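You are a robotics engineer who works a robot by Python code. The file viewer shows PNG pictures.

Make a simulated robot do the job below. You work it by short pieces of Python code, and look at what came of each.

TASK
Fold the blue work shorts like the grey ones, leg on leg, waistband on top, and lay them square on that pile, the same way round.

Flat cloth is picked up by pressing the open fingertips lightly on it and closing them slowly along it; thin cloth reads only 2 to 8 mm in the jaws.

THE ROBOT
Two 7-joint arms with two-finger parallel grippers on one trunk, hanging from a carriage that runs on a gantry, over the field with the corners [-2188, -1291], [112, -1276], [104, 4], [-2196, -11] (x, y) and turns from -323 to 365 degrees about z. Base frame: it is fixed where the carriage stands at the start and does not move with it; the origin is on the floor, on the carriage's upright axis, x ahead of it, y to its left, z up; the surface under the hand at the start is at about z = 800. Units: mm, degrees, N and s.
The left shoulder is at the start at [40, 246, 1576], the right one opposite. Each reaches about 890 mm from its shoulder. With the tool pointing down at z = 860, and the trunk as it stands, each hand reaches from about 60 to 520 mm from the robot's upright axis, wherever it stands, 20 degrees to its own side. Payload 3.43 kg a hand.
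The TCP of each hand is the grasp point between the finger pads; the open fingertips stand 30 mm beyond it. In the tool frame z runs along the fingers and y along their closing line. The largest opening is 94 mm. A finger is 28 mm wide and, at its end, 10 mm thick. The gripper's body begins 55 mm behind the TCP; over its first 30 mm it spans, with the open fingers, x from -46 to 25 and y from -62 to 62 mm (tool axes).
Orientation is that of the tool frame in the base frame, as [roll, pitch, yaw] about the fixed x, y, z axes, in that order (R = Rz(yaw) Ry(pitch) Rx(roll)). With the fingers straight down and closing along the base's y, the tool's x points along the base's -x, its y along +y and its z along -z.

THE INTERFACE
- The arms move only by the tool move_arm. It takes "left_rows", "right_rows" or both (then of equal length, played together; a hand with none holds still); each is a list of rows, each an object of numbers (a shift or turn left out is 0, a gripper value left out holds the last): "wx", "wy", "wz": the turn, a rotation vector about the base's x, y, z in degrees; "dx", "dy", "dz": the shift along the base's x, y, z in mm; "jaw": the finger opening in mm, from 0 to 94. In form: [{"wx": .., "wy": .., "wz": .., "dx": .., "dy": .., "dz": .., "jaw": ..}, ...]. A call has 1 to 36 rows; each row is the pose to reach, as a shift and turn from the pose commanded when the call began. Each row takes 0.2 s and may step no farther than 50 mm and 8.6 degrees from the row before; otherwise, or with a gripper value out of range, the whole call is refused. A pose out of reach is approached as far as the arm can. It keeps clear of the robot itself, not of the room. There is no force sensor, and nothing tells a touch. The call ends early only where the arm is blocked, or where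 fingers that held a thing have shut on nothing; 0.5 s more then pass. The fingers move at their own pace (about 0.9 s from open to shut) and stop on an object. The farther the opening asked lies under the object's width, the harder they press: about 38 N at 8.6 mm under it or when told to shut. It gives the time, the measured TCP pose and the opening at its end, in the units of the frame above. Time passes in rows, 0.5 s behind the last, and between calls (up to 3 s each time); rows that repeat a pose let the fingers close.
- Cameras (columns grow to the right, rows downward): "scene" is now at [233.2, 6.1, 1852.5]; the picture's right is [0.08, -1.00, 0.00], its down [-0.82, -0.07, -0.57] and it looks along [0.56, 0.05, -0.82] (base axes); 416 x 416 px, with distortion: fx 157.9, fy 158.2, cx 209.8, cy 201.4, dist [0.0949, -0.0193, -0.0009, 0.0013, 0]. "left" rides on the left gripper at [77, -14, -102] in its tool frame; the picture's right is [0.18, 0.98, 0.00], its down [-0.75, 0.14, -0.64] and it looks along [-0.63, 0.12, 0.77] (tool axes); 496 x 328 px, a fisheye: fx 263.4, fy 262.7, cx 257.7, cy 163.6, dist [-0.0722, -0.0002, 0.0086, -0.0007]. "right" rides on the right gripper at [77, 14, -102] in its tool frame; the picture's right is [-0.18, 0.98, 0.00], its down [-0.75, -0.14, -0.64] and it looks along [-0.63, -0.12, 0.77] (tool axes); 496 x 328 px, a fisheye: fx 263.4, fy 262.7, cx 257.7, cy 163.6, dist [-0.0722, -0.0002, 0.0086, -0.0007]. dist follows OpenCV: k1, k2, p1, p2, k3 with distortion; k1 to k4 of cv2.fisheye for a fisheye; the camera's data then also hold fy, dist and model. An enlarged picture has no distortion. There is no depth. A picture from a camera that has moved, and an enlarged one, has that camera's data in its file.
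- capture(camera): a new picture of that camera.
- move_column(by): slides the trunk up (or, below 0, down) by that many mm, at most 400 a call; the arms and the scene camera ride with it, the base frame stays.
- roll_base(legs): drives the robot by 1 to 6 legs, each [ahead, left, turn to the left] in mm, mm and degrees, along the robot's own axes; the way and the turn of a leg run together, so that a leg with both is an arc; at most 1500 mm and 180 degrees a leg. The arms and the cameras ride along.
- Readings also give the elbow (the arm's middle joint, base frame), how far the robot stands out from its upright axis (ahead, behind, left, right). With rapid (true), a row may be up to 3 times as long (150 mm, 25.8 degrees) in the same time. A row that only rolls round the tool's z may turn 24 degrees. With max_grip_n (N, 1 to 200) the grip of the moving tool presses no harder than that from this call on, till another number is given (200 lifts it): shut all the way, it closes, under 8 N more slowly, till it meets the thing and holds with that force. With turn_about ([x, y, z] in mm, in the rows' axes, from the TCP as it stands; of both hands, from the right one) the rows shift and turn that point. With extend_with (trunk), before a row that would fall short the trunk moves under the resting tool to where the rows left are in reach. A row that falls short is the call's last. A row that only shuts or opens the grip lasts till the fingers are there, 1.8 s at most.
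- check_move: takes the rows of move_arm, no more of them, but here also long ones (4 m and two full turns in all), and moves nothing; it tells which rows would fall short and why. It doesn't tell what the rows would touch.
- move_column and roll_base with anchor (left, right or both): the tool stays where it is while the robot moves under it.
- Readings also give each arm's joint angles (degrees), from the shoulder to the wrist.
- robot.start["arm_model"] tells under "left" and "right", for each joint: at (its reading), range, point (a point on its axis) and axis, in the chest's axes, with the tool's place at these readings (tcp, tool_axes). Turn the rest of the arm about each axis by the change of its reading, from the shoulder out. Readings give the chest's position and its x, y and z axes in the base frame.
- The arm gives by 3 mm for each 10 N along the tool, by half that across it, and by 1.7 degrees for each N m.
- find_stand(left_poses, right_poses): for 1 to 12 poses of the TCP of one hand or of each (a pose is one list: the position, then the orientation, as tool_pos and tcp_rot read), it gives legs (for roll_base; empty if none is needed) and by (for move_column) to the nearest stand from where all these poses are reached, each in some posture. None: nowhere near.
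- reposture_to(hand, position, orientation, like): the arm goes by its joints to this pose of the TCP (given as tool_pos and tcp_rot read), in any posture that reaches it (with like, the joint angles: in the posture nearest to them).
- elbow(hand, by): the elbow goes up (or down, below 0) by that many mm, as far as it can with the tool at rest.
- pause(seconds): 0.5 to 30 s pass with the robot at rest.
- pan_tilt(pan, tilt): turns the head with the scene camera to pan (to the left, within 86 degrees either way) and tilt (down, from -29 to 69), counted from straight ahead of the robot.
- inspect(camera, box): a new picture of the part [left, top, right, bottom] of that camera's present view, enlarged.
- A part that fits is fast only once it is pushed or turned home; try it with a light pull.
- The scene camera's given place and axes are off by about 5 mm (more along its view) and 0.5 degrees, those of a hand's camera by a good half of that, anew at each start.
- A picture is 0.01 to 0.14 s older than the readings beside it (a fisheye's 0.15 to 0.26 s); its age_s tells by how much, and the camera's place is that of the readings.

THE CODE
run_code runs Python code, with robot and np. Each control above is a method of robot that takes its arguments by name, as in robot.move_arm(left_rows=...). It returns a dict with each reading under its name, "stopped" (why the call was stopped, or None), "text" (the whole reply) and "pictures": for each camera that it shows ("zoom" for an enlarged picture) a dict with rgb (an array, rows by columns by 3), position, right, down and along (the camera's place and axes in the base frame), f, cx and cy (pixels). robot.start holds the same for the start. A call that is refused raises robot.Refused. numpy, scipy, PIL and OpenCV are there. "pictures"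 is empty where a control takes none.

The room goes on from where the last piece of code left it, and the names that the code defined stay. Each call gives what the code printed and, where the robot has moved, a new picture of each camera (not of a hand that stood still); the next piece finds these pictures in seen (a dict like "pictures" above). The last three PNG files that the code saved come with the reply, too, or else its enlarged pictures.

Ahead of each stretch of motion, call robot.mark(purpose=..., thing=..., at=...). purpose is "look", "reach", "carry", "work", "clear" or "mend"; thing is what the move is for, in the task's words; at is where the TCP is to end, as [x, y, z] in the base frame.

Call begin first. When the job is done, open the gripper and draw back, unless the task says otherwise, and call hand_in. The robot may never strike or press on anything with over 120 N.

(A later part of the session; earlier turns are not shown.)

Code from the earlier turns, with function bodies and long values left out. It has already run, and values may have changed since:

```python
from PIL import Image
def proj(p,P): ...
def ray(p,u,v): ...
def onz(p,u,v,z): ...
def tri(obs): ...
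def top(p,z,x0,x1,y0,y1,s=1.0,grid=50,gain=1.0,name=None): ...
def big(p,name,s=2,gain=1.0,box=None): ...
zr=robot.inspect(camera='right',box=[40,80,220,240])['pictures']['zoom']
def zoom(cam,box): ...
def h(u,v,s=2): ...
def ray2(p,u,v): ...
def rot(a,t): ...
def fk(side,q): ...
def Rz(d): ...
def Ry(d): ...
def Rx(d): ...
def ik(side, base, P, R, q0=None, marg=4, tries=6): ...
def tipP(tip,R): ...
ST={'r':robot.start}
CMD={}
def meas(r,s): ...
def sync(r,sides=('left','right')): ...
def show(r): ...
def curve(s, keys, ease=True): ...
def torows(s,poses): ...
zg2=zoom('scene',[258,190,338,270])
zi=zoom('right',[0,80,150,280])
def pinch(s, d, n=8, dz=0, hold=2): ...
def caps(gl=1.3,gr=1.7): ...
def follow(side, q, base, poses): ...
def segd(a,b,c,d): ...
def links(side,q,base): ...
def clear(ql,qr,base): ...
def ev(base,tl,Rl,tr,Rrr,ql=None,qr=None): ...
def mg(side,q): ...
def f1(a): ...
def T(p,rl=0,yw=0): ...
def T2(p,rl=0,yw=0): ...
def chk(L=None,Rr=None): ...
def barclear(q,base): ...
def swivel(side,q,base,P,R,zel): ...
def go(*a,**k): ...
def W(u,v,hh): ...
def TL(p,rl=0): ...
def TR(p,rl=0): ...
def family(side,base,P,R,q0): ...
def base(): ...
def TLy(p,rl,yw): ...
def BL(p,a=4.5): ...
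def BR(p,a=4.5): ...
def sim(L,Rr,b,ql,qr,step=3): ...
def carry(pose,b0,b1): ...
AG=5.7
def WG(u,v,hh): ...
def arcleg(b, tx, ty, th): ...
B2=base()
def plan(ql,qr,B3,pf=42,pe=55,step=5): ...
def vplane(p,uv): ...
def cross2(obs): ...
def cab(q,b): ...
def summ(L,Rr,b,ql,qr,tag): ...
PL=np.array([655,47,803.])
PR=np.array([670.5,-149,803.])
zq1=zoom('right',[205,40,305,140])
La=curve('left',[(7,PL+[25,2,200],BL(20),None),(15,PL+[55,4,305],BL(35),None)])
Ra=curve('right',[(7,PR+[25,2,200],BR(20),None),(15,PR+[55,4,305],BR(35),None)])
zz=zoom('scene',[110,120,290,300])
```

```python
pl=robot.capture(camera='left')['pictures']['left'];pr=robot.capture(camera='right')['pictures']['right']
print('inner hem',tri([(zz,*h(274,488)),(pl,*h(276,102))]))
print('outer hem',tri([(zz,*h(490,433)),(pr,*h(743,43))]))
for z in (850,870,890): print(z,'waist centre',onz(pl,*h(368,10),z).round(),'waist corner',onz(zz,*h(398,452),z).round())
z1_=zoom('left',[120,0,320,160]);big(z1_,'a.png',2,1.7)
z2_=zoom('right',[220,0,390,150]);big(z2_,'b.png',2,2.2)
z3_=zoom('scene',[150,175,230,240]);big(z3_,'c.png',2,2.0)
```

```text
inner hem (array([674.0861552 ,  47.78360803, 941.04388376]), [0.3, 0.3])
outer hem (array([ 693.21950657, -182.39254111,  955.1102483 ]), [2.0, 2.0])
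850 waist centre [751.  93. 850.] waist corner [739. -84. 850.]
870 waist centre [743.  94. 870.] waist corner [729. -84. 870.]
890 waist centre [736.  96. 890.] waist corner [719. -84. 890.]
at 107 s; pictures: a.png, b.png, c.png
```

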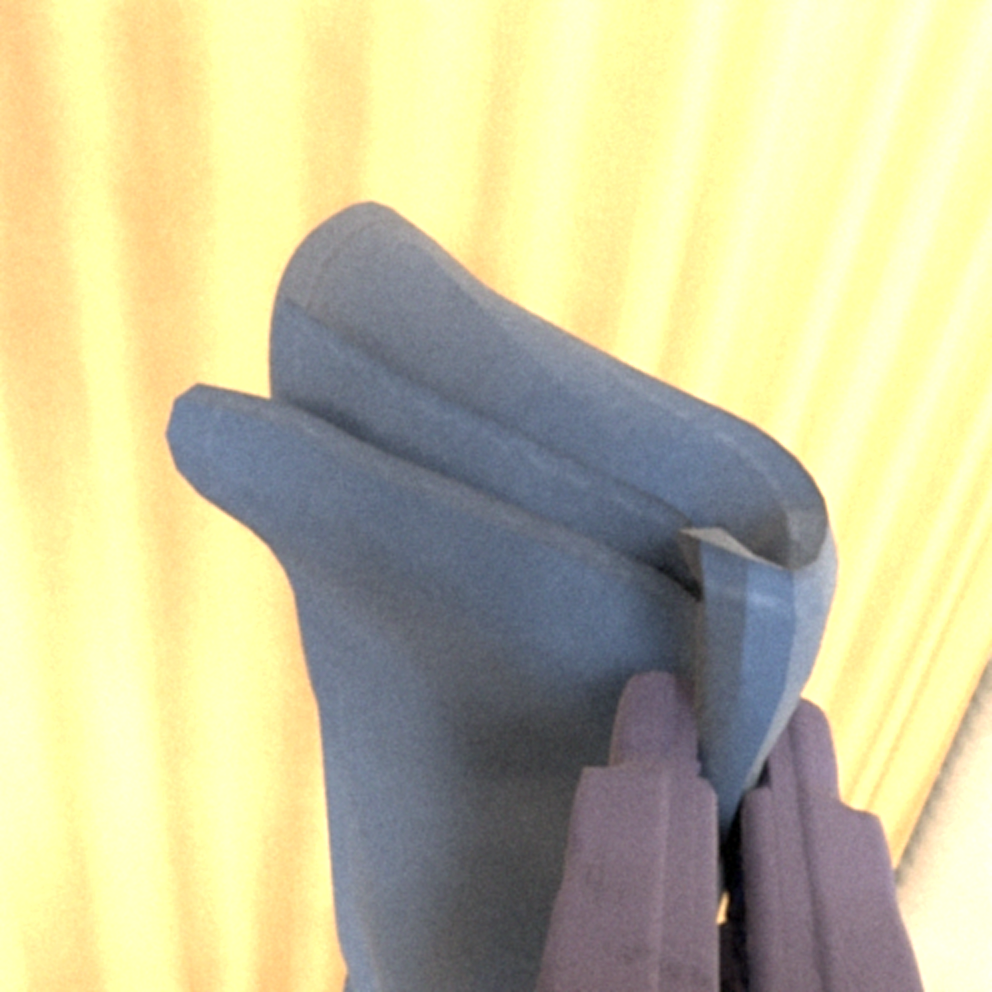

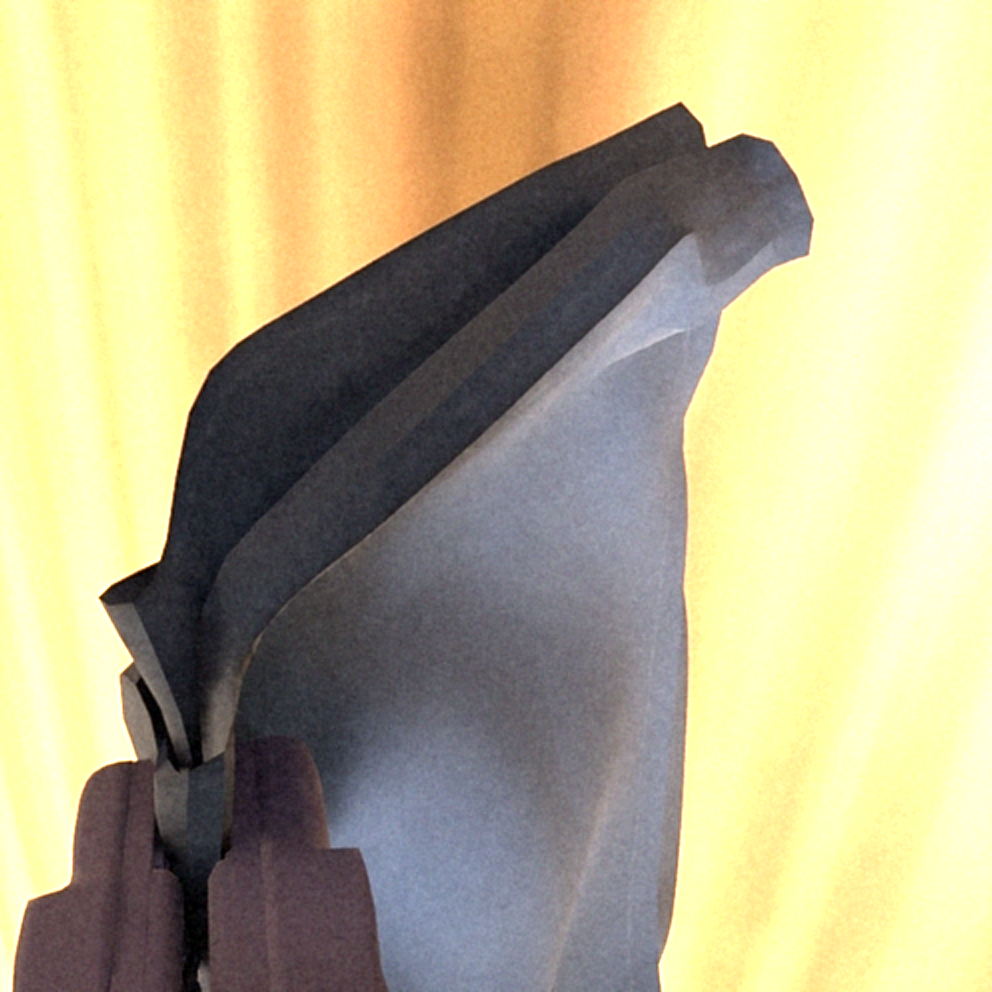

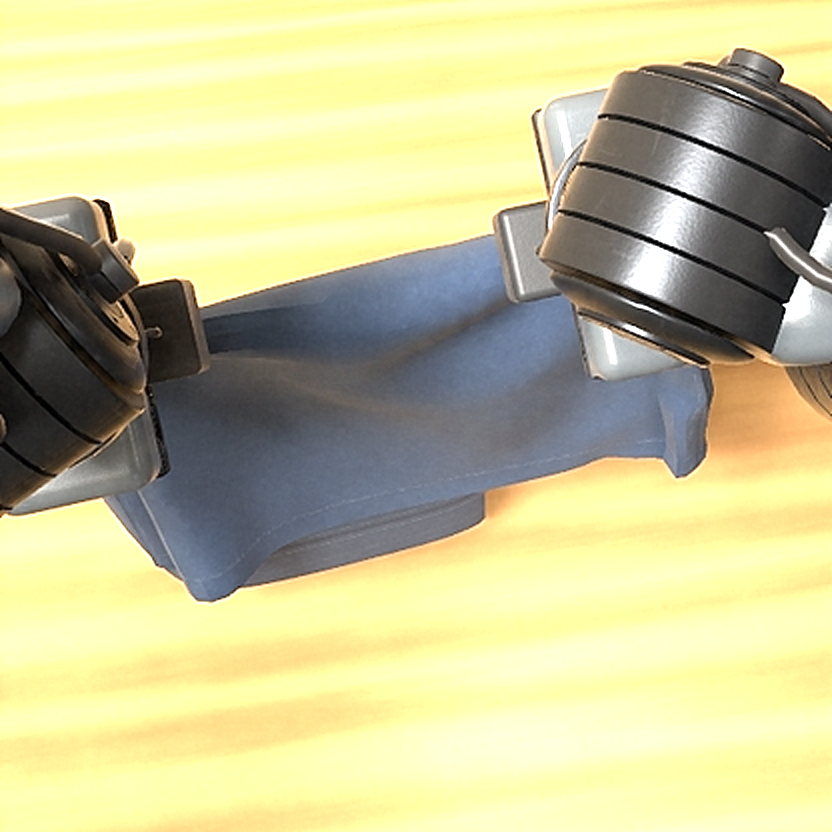

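```python
G=np.array([632,-331,832.])
def arcpts(b,leg):
    out=[]
    for a in np.linspace(0,1,6):
        t=np.radians(leg[2])*a+1e-9;M=np.array([[np.sin(t),-(1-np.cos(t))],[1-np.cos(t),np.sin(t)]])/t*a
        p=b[:2]+Rz(b[3])[:2,:2]@(M@leg[:2]);out.append([p[0],p[1],b[2],b[3]+leg[2]*a])
    return np.array(out)
VL,VR=-43,-239
def laykeys(v,Bf,path): return [(n,WG(u,v,hh),Bf(p,AG),None) for n,u,hh,p in path]
B2=base();qa=ST['r']['left_joint angles'];qb=ST['r']['right_joint angles'];sv=dict(CMD)
for y,hd in [(-300,-7),(-290,-9),(-315,-6)]:
    B3=np.array([102,y,B2[2],hd]);leg=arcleg(B2,102,y,hd);print(y,hd,np.round(leg),arcpts(B2,leg)[:,0].round())
    CMD['left']=carry(sv['left'],B2,B3);CMD['right']=carry(sv['right'],B2,B3);print(CMD['left'][0].round(),CMD['right'][0].round(),cab(qb,B3))
    pth=[(12,288,262,54)]
    La=curve('left',laykeys(VL,BL,pth));Ra=curve('right',laykeys(VR,BR,pth))
    q1,q2=summ(La,Ra,B3,qa,qb,'fwd');CMD['left']=La[-1][:2];CMD['right']=Ra[-1][:2]
    pth=[(3,286,225,55),(5,266,195,55),(7,241,170,55),(10,185,143,55),(13,130,103,55),(16,75,56,56),(20,22,14,57)]
    La=curve('left',laykeys(VL,BL,pth));Ra=curve('right',laykeys(VR,BR,pth))
    summ(La,Ra,B3,q1,q2,'lay')
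CMD.update(sv)
```

```text
-300 -7 [   5. -210.  -12.] [101. 104. 107. 107. 105. 102.]
[ 710. -287. 1133.] [ 685. -482. 1133.] 144
    fwd err 0.0 0.0 | L q2min -4.0 q4min 35.0 q5 -71.0 | R q2min -2.0 q4min 40.0 q6 -95.0 cab 49 arms 87 | end [ 495. -157. 1346.] [ 411. -609. 1238.]
    lay err 0.0 0.0 | L q2min -6.0 q4min 32.0 q5 -41.0 | R q2min 6.0 q4min 37.0 q6 -34.0 cab 40 arms 86 | end [ 451. -137. 1210.] [ 170. -695. 1086.]
-290 -9 [   8. -200.  -14.] [101. 105. 107. 107. 106. 102.]
[ 710. -298. 1133.] [ 678. -492. 1133.] 145
    fwd err 0.0 0.0 | L q2min -2.0 q4min 37.0 q5 -71.0 | R q2min -2.0 q4min 34.0 q6 -95.0 cab 62 arms 82 | end [ 504. -150. 1348.] [ 410. -596. 1253.]
    lay err 0.0 0.0 | L q2min -4.0 q4min 34.0 q5 -42.0 | R q2min 3.0 q4min 30.0 q6 -33.0 cab 47 arms 85 | end [ 456. -138. 1209.] [ 167. -684. 1087.]
-315 -6 [   3. -225.  -11.] [101. 104. 106. 107. 105. 102.]
[ 710. -291. 1133.] [ 688. -486. 1133.] 134
    fwd err 0.0 0.0 | L q2min -3.0 q4min 37.0 q5 -71.0 | R q2min -2.0 q4min 43.0 q6 -95.0 cab 39 arms 89 | end [ 495. -157. 1346.] [ 413. -622. 1232.]
    lay err 0.0 0.0 | L q2min -4.0 q4min 34.0 q5 -40.0 | R q2min 7.0 q4min 40.0 q6 -36.0 cab 32 arms 88 | end [ 451. -136. 1211.] [ 175. -708. 1085.]
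at 107 s; pictures: none, as the robot has not moved
```

```python
robot.mark(purpose='carry',thing='blue work shorts, onto the grey pile',at=[645,-470,862])
leg=arcleg(B2,97.5,-290,-9);print(arcpts(B2,leg)[:,0].round(1))
r=robot.roll_base(legs=[leg]);sync(r);show(r)
caps()
zz=zoom('scene',[80,100,290,300]);big(zz,'c.png',2,1.4)
```

```text
[100.7 104.  105.3 104.7 102.1  97.5]
t 109.5 stopped None | base [96.9, -286.4, -8.9] chest [97.6, -288.3, 1388.0]
  left [705.3, -297.2, 1132.4] [145.1, 0.0, 80.5] tip [ 722.2 -300.  1107.8] w 7.9 err [0. 0. 0.] elb [511.0, 10.0, 1385.0] q [ 90.  25. -94.  95. -72. -33.  65.]
  right [673.1, -490.5, 1132.4] [-144.9, 0.0, -99.4] tip [ 690.1 -493.3 1107.9] w 7.6 err [0. 0. 0.] elb [284.0, -546.0, 1103.0] q [ 28.  -3. -11. 101. -44. -96. -35.]
at 110 s; pictures: scene, right, left, a.png, b.png, c.png
```

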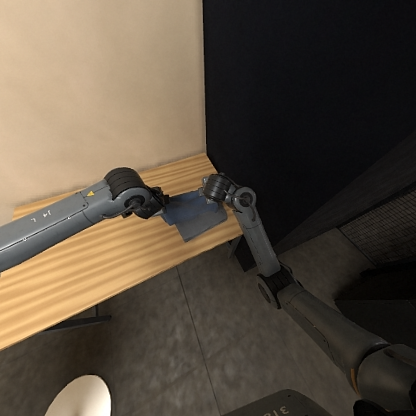

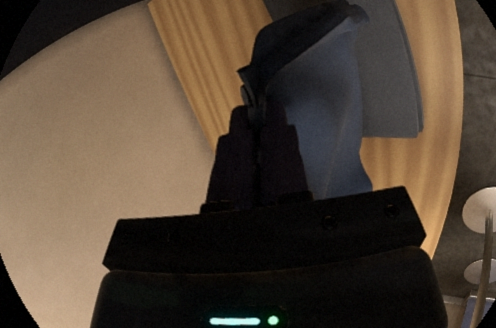

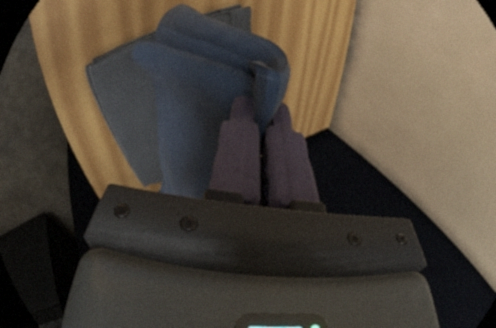

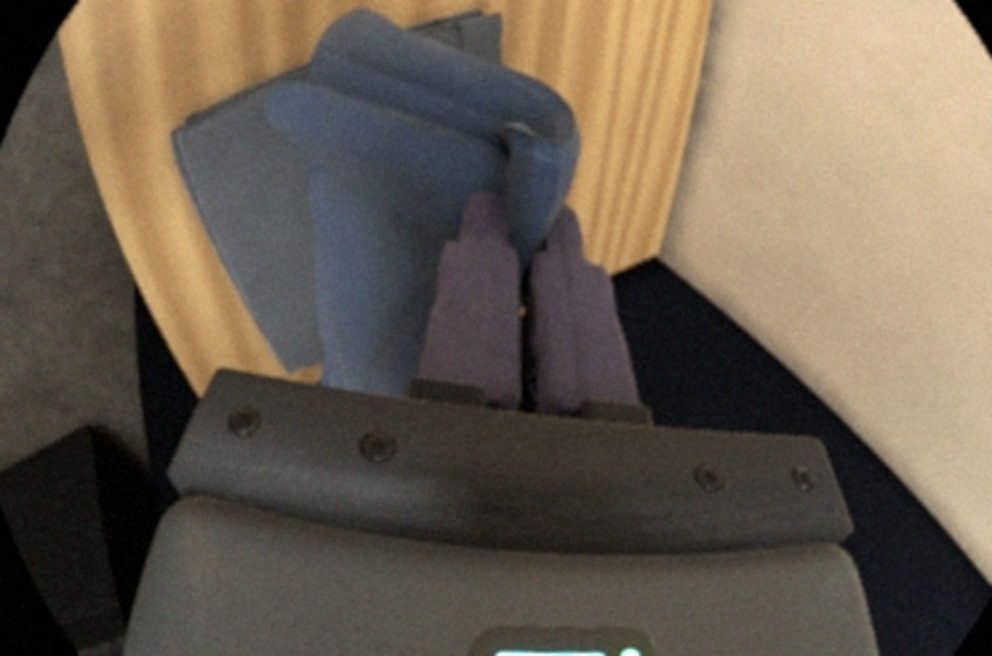

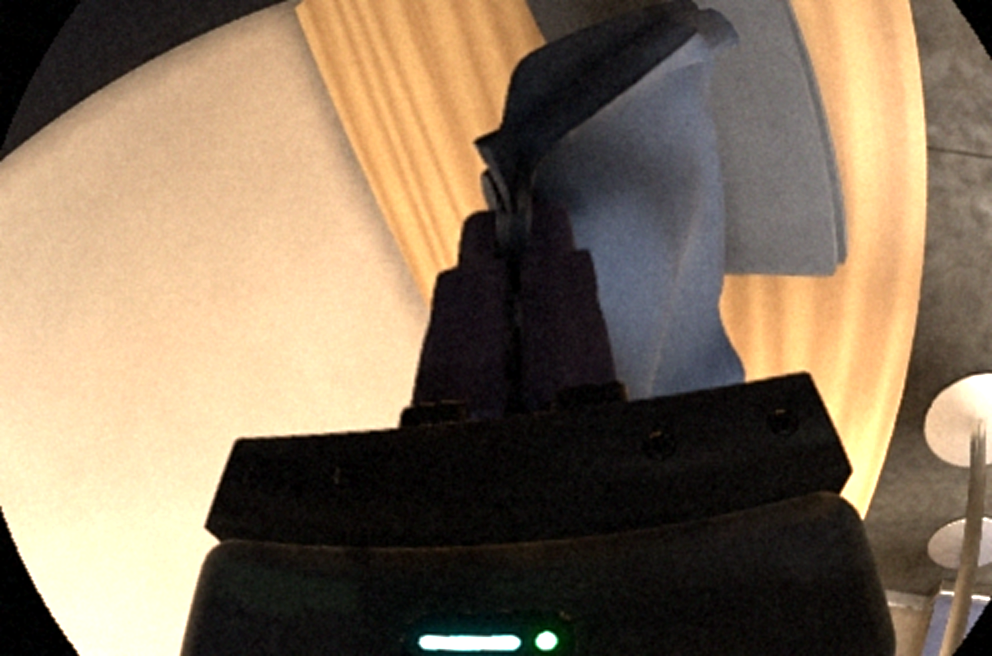

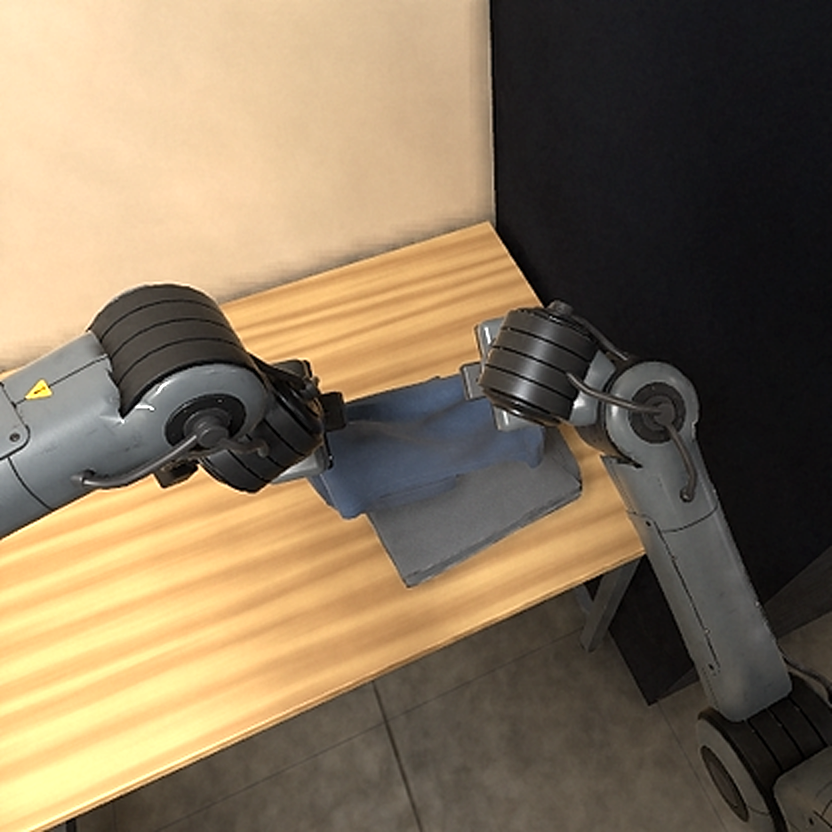

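```python
pl=robot.capture(camera='left')['pictures']['left'];pr=robot.capture(camera='right')['pictures']['right']
print('NL',tri([(pl,*h(180,133)),(pr,*h(832,274))]),'NR',onz(pl,*h(287,369),830).round(1),'waistL',onz(pl,*h(500,15),830).round(1),onz(pl,*h(478,11),815).round(1))
print('cab foot',onz(zz,*h(648,705),0).round())
a=top(pl,830,580,960,-680,-250,s=1.4,gain=1.6);b_=top(pr,830,580,960,-680,-250,s=1.4,gain=2.0)
Image.fromarray(np.concatenate([a,b_],1)).save('top.png')
B3=base();qa=ST['r']['left_joint angles'];qb=ST['r']['right_joint angles']
pth=[(7,190,280,46),(14,286,262,54),(17,285,225,55),(19,266,195,55),(21,241,170,55),(24,185,143,55)]
La=curve('left',laykeys(VL,BL,pth));Ra=curve('right',laykeys(VR,BR,pth))
sim(La,Ra,B3,qa,qb);print(chk(La,Ra))
```

```text
NL (array([ 627.19735067, -322.35826113,  844.60176829]), [0.7, 0.7]) NR [ 651.  -596.6  830. ] waistL [ 895.9 -292.5  830. ] [ 883.2 -290.   815. ]
cab foot [ 411. -742.    0.]
   3 e0 q[90, 18, -95, 85, -72, -36, 69] el[516, -31, 1384] bar 439 | e0 q[33, 1, -9, 93, -45, -85, -40] el[305, -570, 1120] cab 114 arms 94
   6 e0 q[89, 6, -98, 66, -68, -40, 69] el[513, -98, 1380] bar 439 | e0 q[43, 7, -12, 74, -40, -64, -50] el[343, -610, 1163] cab 71 arms 92
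   9 e0 q[89, 3, -102, 54, -58, -39, 60] el[509, -120, 1374] bar 439 | e0 q[51, 7, -18, 59, -30, -52, -57] el[370, -611, 1197] cab 68 arms 101
   12 e0 q[87, -2, -106, 40, -47, -34, 52] el[502, -146, 1360] bar 439 | e0 q[59, 3, -22, 40, -21, -39, -63] el[398, -592, 1236] cab 76 arms 93
   15 e0 q[84, -4, -108, 35, -42, -33, 49] el[496, -158, 1344] bar 439 | e0 q[61, 1, -23, 32, -18, -32, -65] el[405, -582, 1247] cab 82 arms 88
   18 e0 q[80, -5, -111, 32, -37, -34, 49] el[490, -164, 1319] bar 439 | e0 q[58, 1, -24, 29, -15, -27, -67] el[399, -578, 1235] cab 75 arms 100
   21 e0 q[78, -3, -113, 42, -37, -40, 55] el[492, -147, 1306] bar 439 | e0 q[47, 5, -25, 44, -14, -30, -65] el[361, -595, 1179] cab 73 arms 89
   24 e0 q[77, 1, -113, 55, -41, -50, 62] el[495, -128, 1298] bar 439 | e0 q[35, 10, -25, 61, -14, -34, -64] el[304, -618, 1129] cab 71 arms 93
every row is in reach
at 110 s; pictures: scene, top.png
```

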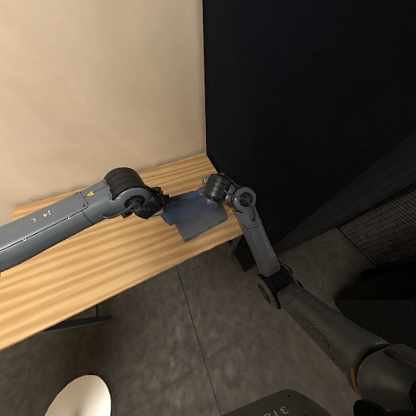

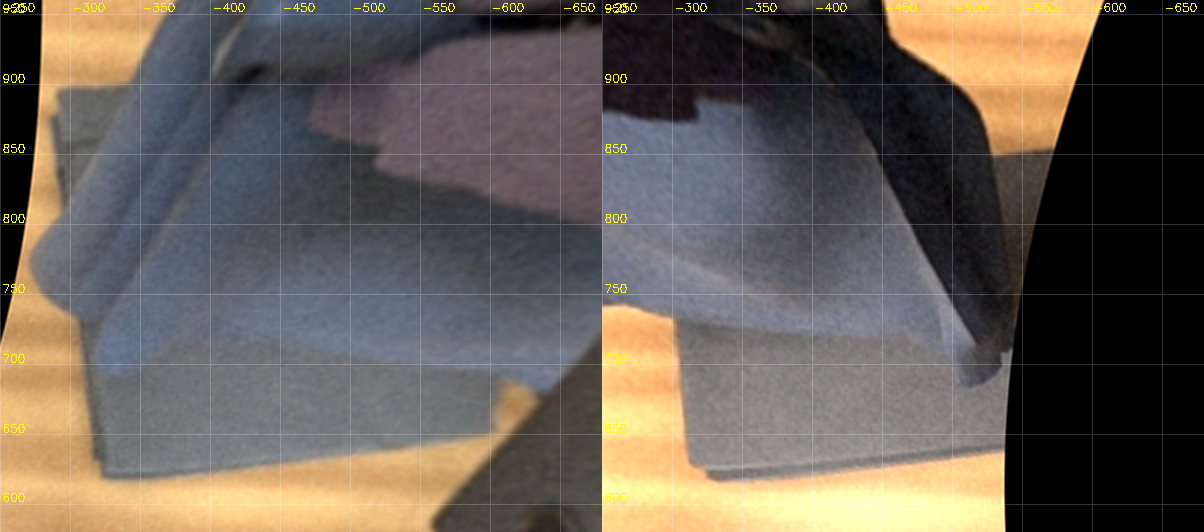

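```python
zA=zoom('left',[65,35,135,105]);big(zA,'a.png',2,2.0)
zB=zoom('right',[380,95,450,165]);big(zB,'b.png',2,2.4)
zC=zoom('left',[205,0,275,70]);big(zC,'c.png',2,2.0)
```

```text
at 110 s; pictures: a.png, b.png, c.png
```

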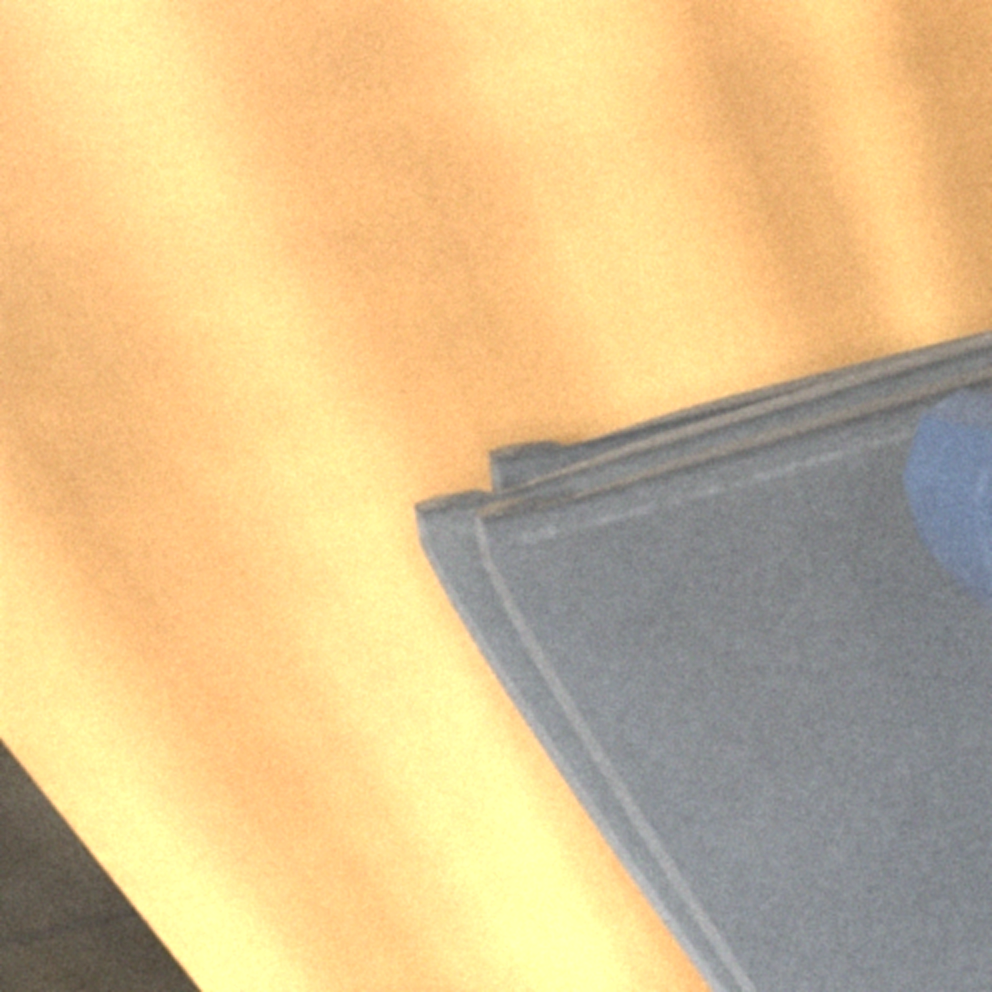

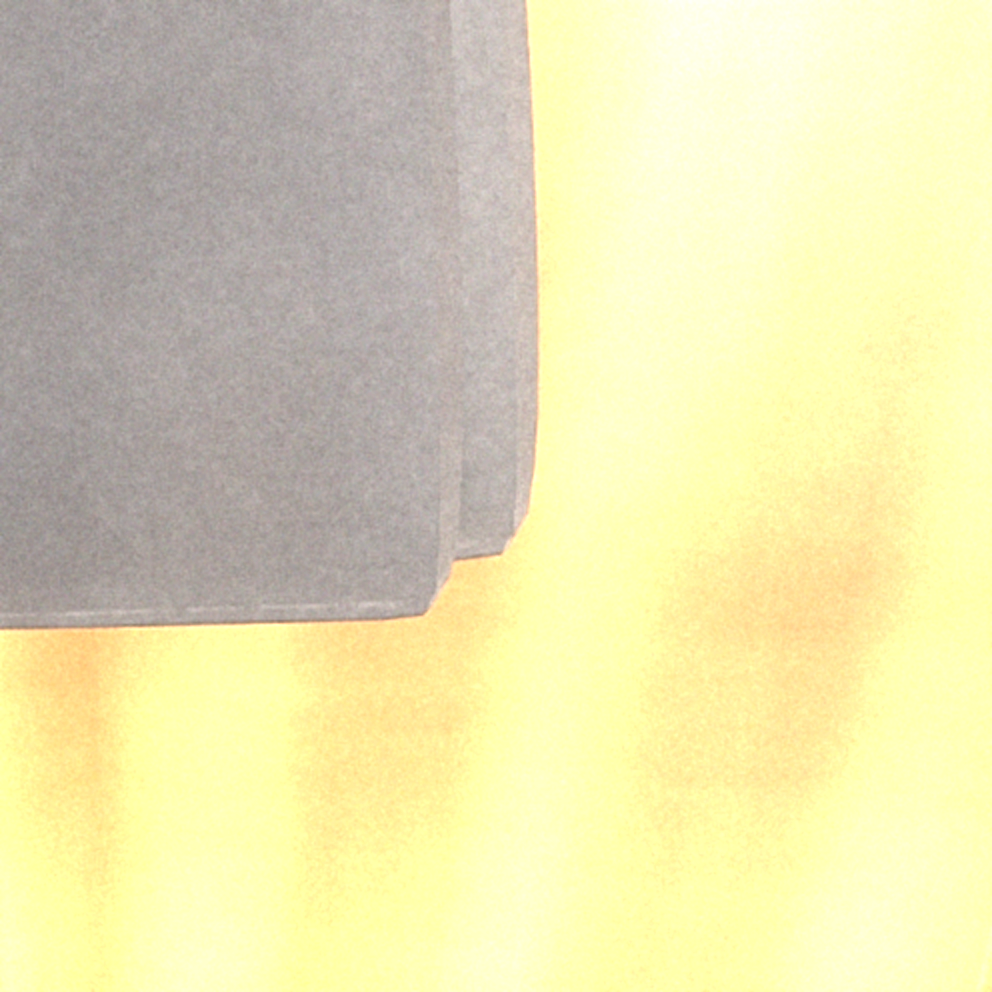

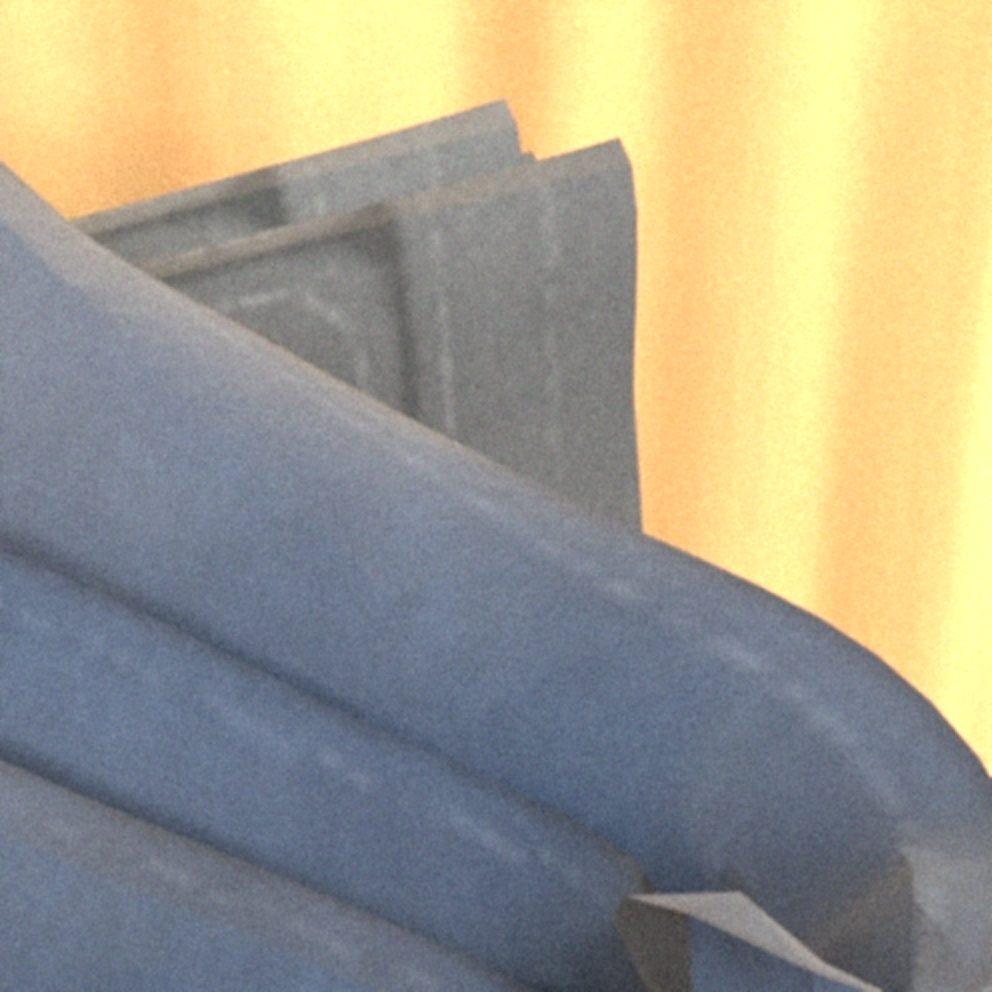

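```python
print('top NL',tri([(zA,*h(482,517)),(zB,*h(429,612))]), tri([(zA,*h(482,517)),(zB,*h(429,612)),(zi,*h(355,120))]))
print('low NL',tri([(zA,*h(417,508)),(zB,*h(505,552))]), tri([(zA,*h(417,508)),(zB,*h(505,552)),(zi,*h(357,87))]))
print('NR',tri([(pl,*h(287,369)),(zi,*h(12,235))]),tri([(pl,*h(287,369)),(zr,*h(167,467))]))
print('waistL',tri([(zC,*h(621,140)),(zg2,*h(100,191))]),[onz(zC,*h(621,140),z).round(1) for z in (830,840)])
for z in (830,840): print(z,'fold edge',onz(zB,*h(450,5),z).round(1),onz(zB,*h(455,550),z).round(1),onz(zA,*h(750,990),z).round(1),onz(zA,*h(487,560),z).round(1),'centre edge',onz(zB,*h(2,628),z).round(1),onz(zB,*h(420,615),z).round(1))
```

```text
top NL (array([ 626.74379538, -321.38772666,  844.87553566]), [0.9, 0.9]) (array([ 628.31764311, -320.43971143,  842.60770884]), [1.9, 2.3, 3.3])
low NL (array([ 617.98664005, -323.69893482,  828.66445255]), [0.6, 0.6]) (array([ 618.81299171, -323.13014882,  827.04157681]), [1.2, 1.4, 1.8])
NR (array([ 652.39487932, -580.86096222,  844.84642377]), [1.5, 1.5]) (array([ 650.90060724, -581.66174338,  844.69567133]), [0.1, 0.1])
waistL (array([ 853.32675298, -275.78113303,  898.39325641]), [1.4, 1.4]) [array([ 896.3, -290.1,  830. ]), array([ 889.8, -288. ,  840. ])]
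830 fold edge [ 630.9 -419.5  830. ] [ 624.3 -324.5  830. ] [ 630.7 -423.5  830. ] [ 624.4 -332.9  830. ] centre edge [ 697.4 -303.6  830. ] [ 628.5 -311.   830. ]
840 fold edge [ 629.9 -423.1  840. ] [ 623.4 -330.6  840. ] [ 631.2 -417.9  840. ] [ 625.  -329.6  840. ] centre edge [ 694.6 -310.2  840. ] [ 627.6 -317.4  840. ]
at 110 s; pictures: none, as the robot has not moved
```

```python
G=np.array([626.5,-323,840.]);AG=6.0;UG=Rz(AG)[:,0];VG=Rz(AG)[:,1]
VL,VR=-43,-239
pth=[(7,190,272,46),(15,290,258,54),(19,290,215,55),(21,271,189,55),(23,246,166,55),(27,188,140,55)]
La=curve('left',laykeys(VL,BL,pth));Ra=curve('right',laykeys(VR,BR,pth))
summ(La,Ra,B3,qa,qb,'lay1')
r=go(La,Ra)
print('cab',cab(r['right_joint angles'],base()))
caps(1.5,2.0)
zz=zoom('scene',[120,120,270,270]);big(zz,'c.png',2,1.6)
```

```text
lay1 err 0.0 0.0 | L q2min -3.0 q4min 34.0 q5 -72.0 | R q2min -2.0 q4min 26.0 q6 -95.0 cab 70 arms 85 | end [ 499. -113. 1299.] [ 304. -618. 1129.]
   left rows 27 max step [20.9  3.9]
   right rows 27 max step [29.8  3.8]
t 116.2 stopped None | base [96.9, -286.7, -8.9] chest [97.6, -288.7, 1388.5]
  left [793.7, -348.9, 997.5] [125.1, 0.1, 95.9] tip [ 818.1 -346.4  980.2] w 7.9 err [ 0.2 -0.2  0.3] elb [499.0, -111.0, 1299.0] q [  76.    4. -110.   59.  -41.  -52.   61.]
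  right [814.0, -543.7, 997.0] [-124.9, -0.1, -84.0] tip [ 838.5 -541.2  979.8] w 7.2 err [-0.  -0.1 -0.2] elb [305.0, -624.0, 1133.0] q [ 36.  11. -28.  63. -14. -34. -60.]
cab 71
at 116 s; pictures: scene, right, left, a.png, b.png, c.png
```

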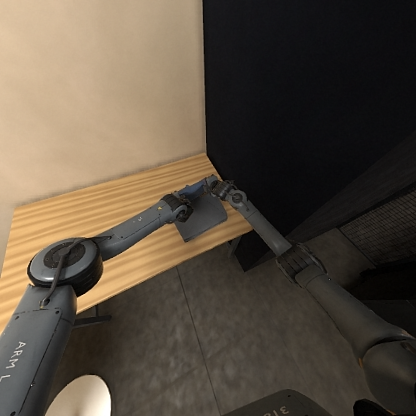

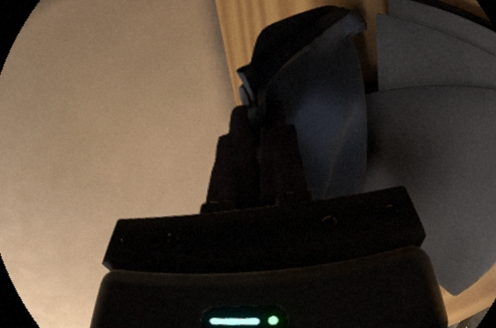

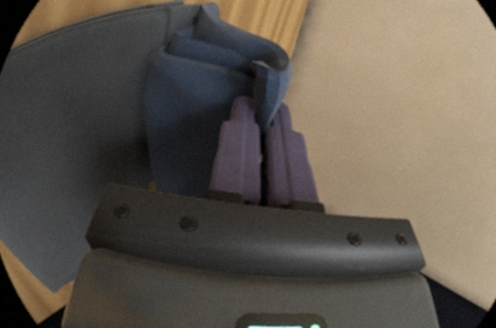

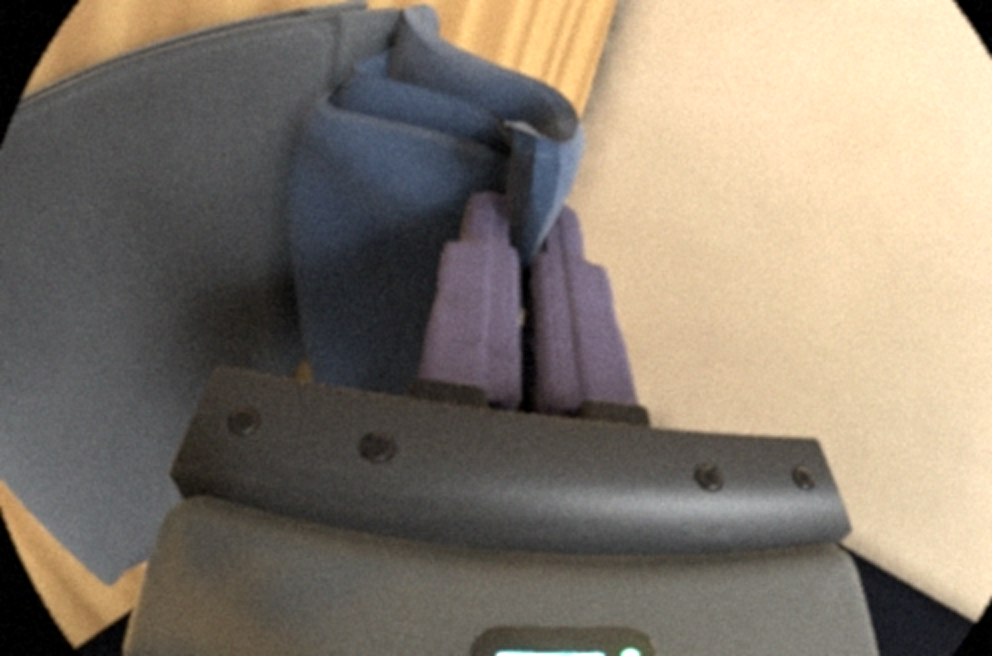

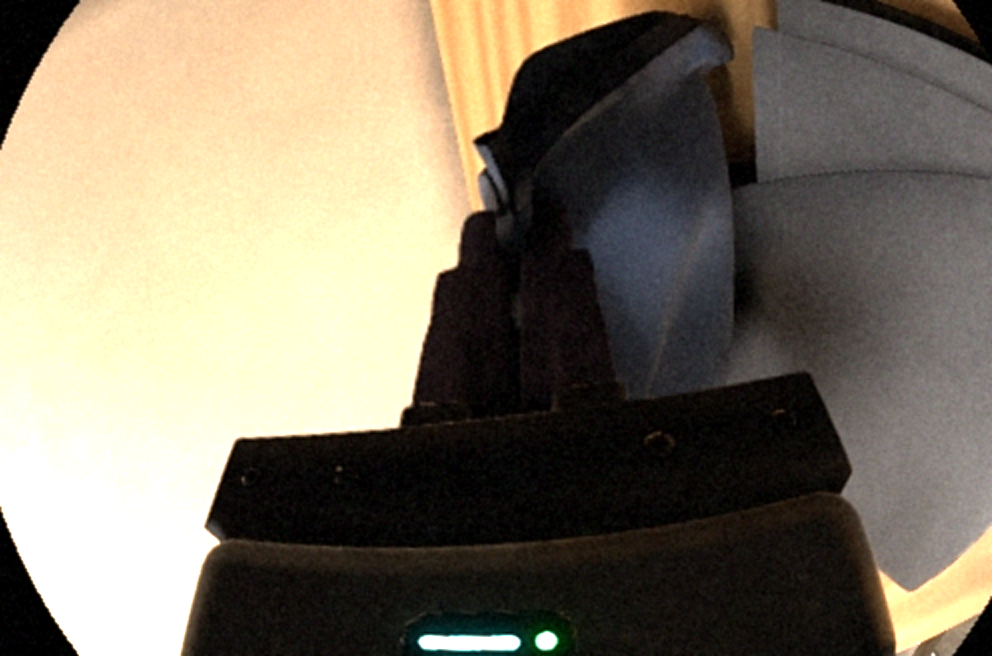

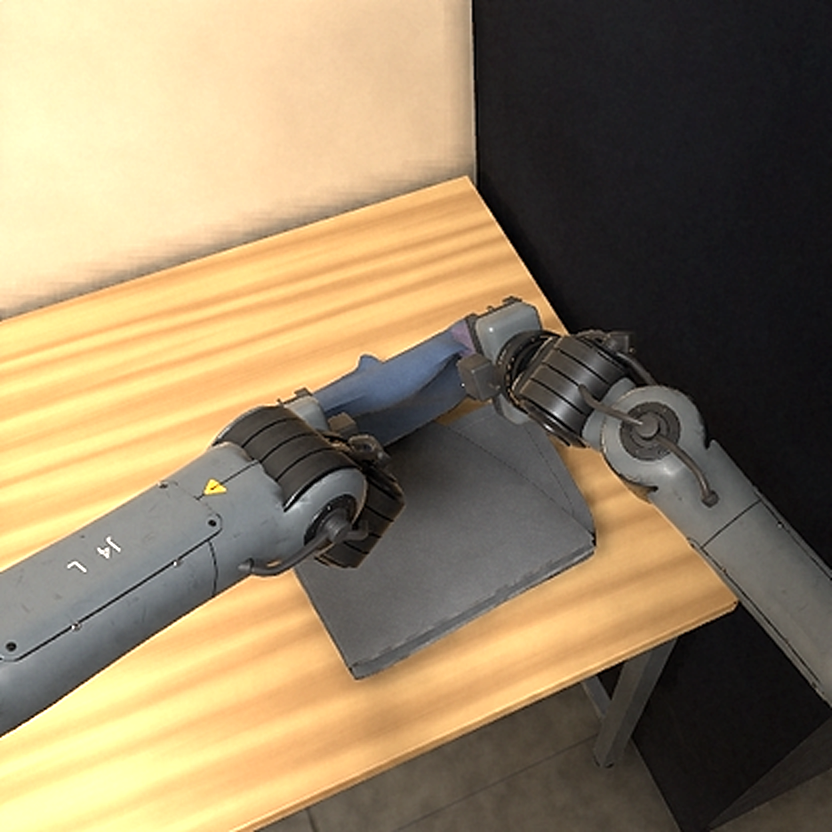

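```python
big(zoom('left',[120,0,300,140]),'a.png',2,2.2)
big(zoom('right',[270,0,420,200]),'b.png',2,3.0)
big(zoom('scene',[165,165,225,225]),'c.png',2,2.0)
```

```text
at 116 s; pictures: a.png, b.png, c.png
```

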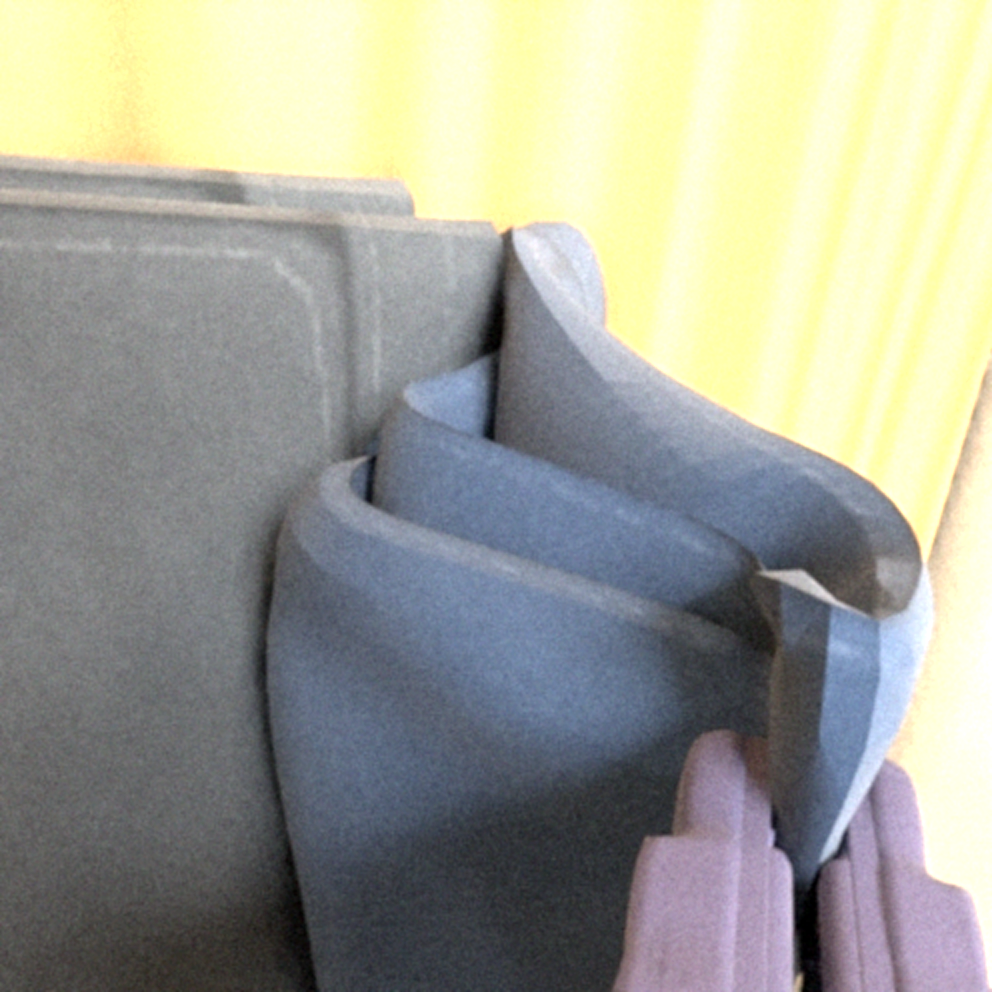

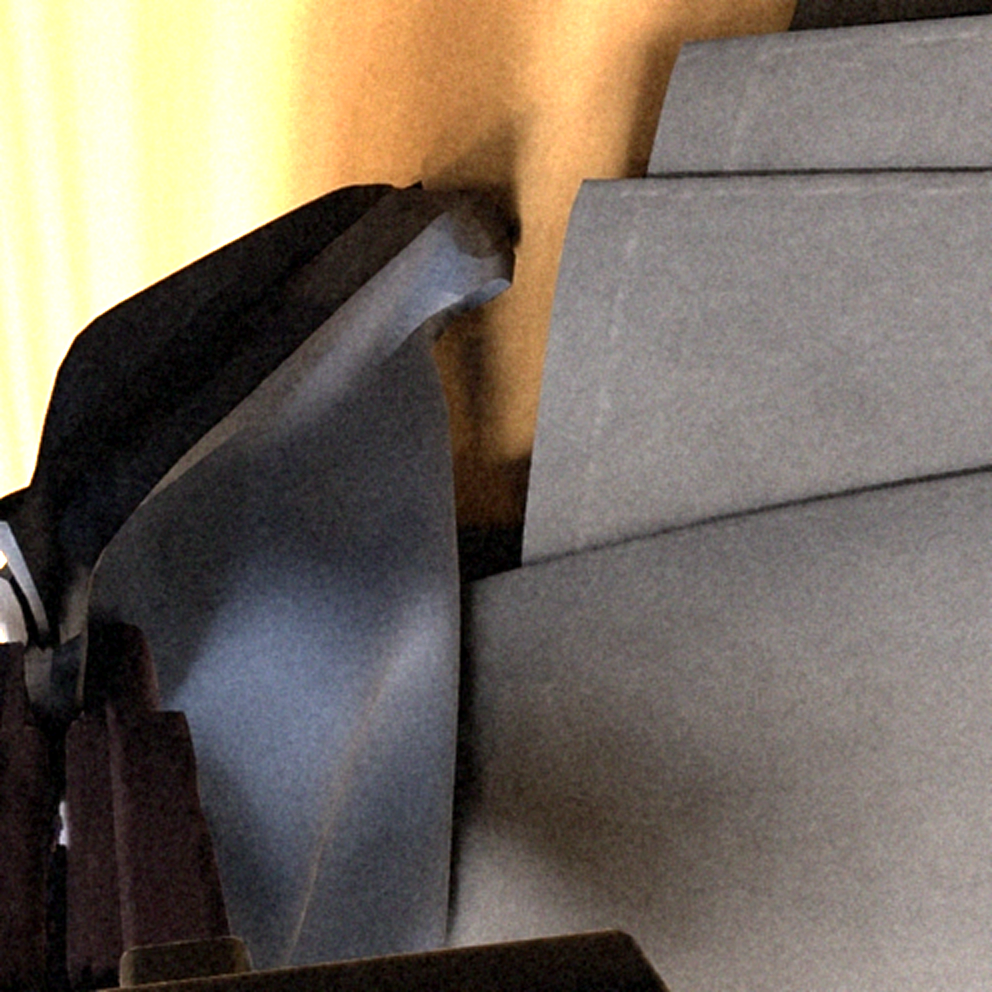

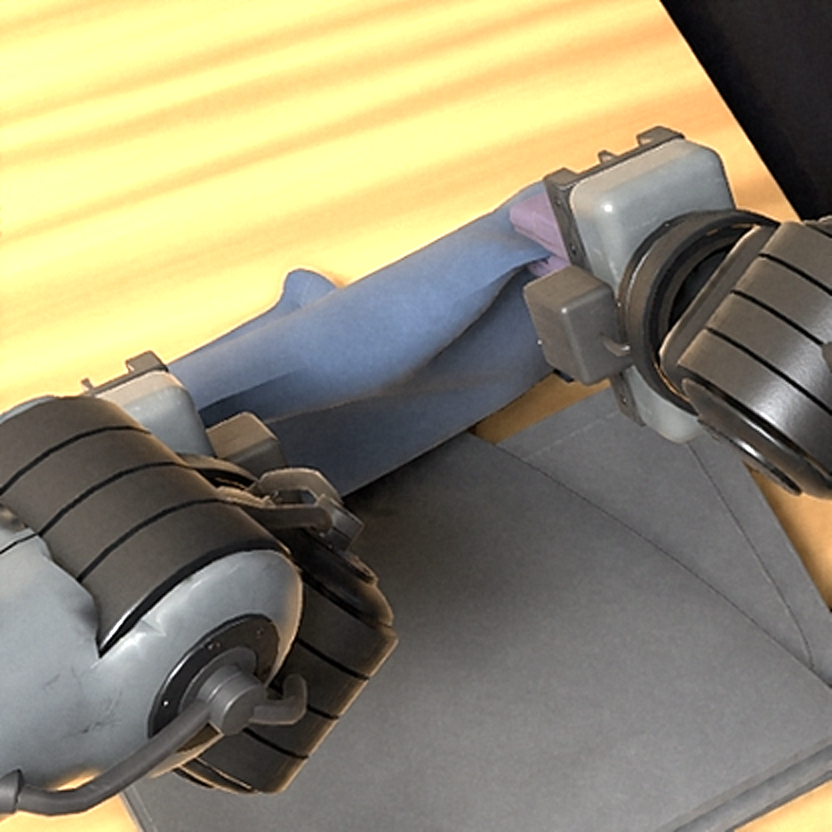

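```python
pthL=[(4,142,119,55),(8,97,82,55),(12,56,46,56),(17,24,19,57)]
pthR=[(4,142,119,55),(8,97,81,55),(12,56,43,56),(17,24,13,57)]
La=curve('left',laykeys(VL,BL,pthL));Ra=curve('right',laykeys(VR,BR,pthR))
summ(La,Ra,B3,ST['r']['left_joint angles'],ST['r']['right_joint angles'],'lay2')
r=go(La,Ra)
print('cab',cab(r['right_joint angles'],base()))
caps(1.5,2.0)
zz=zoom('scene',[140,150,260,270]);big(zz,'c.png',2,1.6)
```

```text
lay2 err 0.0 0.0 | L q2min -0.0 q4min 60.0 q5 -45.0 | R q2min 12.0 q4min 64.0 q6 -36.0 cab 60 arms 83 | end [ 459. -128. 1215.] [ 154. -661. 1076.]
   left rows 17 max step [16.6  0.3]
   right rows 17 max step [16.6  0.3]
t 120.1 stopped None | base [96.9, -286.7, -8.9] chest [98.7, -288.8, 1388.3]
  left [632.3, -366.6, 876.3] [122.8, 0.2, 95.9] tip [ 657.4 -364.1  860. ] w 7.9 err [ 2.5 -0.7  1. ] elb [460.0, -129.0, 1217.0] q [  62.   -1. -118.   68.  -40.  -73.   73.]
  right [653.8, -561.3, 873.5] [-122.2, 0.1, -84.3] tip [ 679.1 -558.8  857.5] w 7.2 err [ 3.5 -0.5  4.2] elb [154.0, -659.0, 1075.0] q [  8.  22. -30.  81.  -1. -22. -62.]
cab 61
at 123 s; pictures: scene, right, left, a.png, b.png, c.png
```

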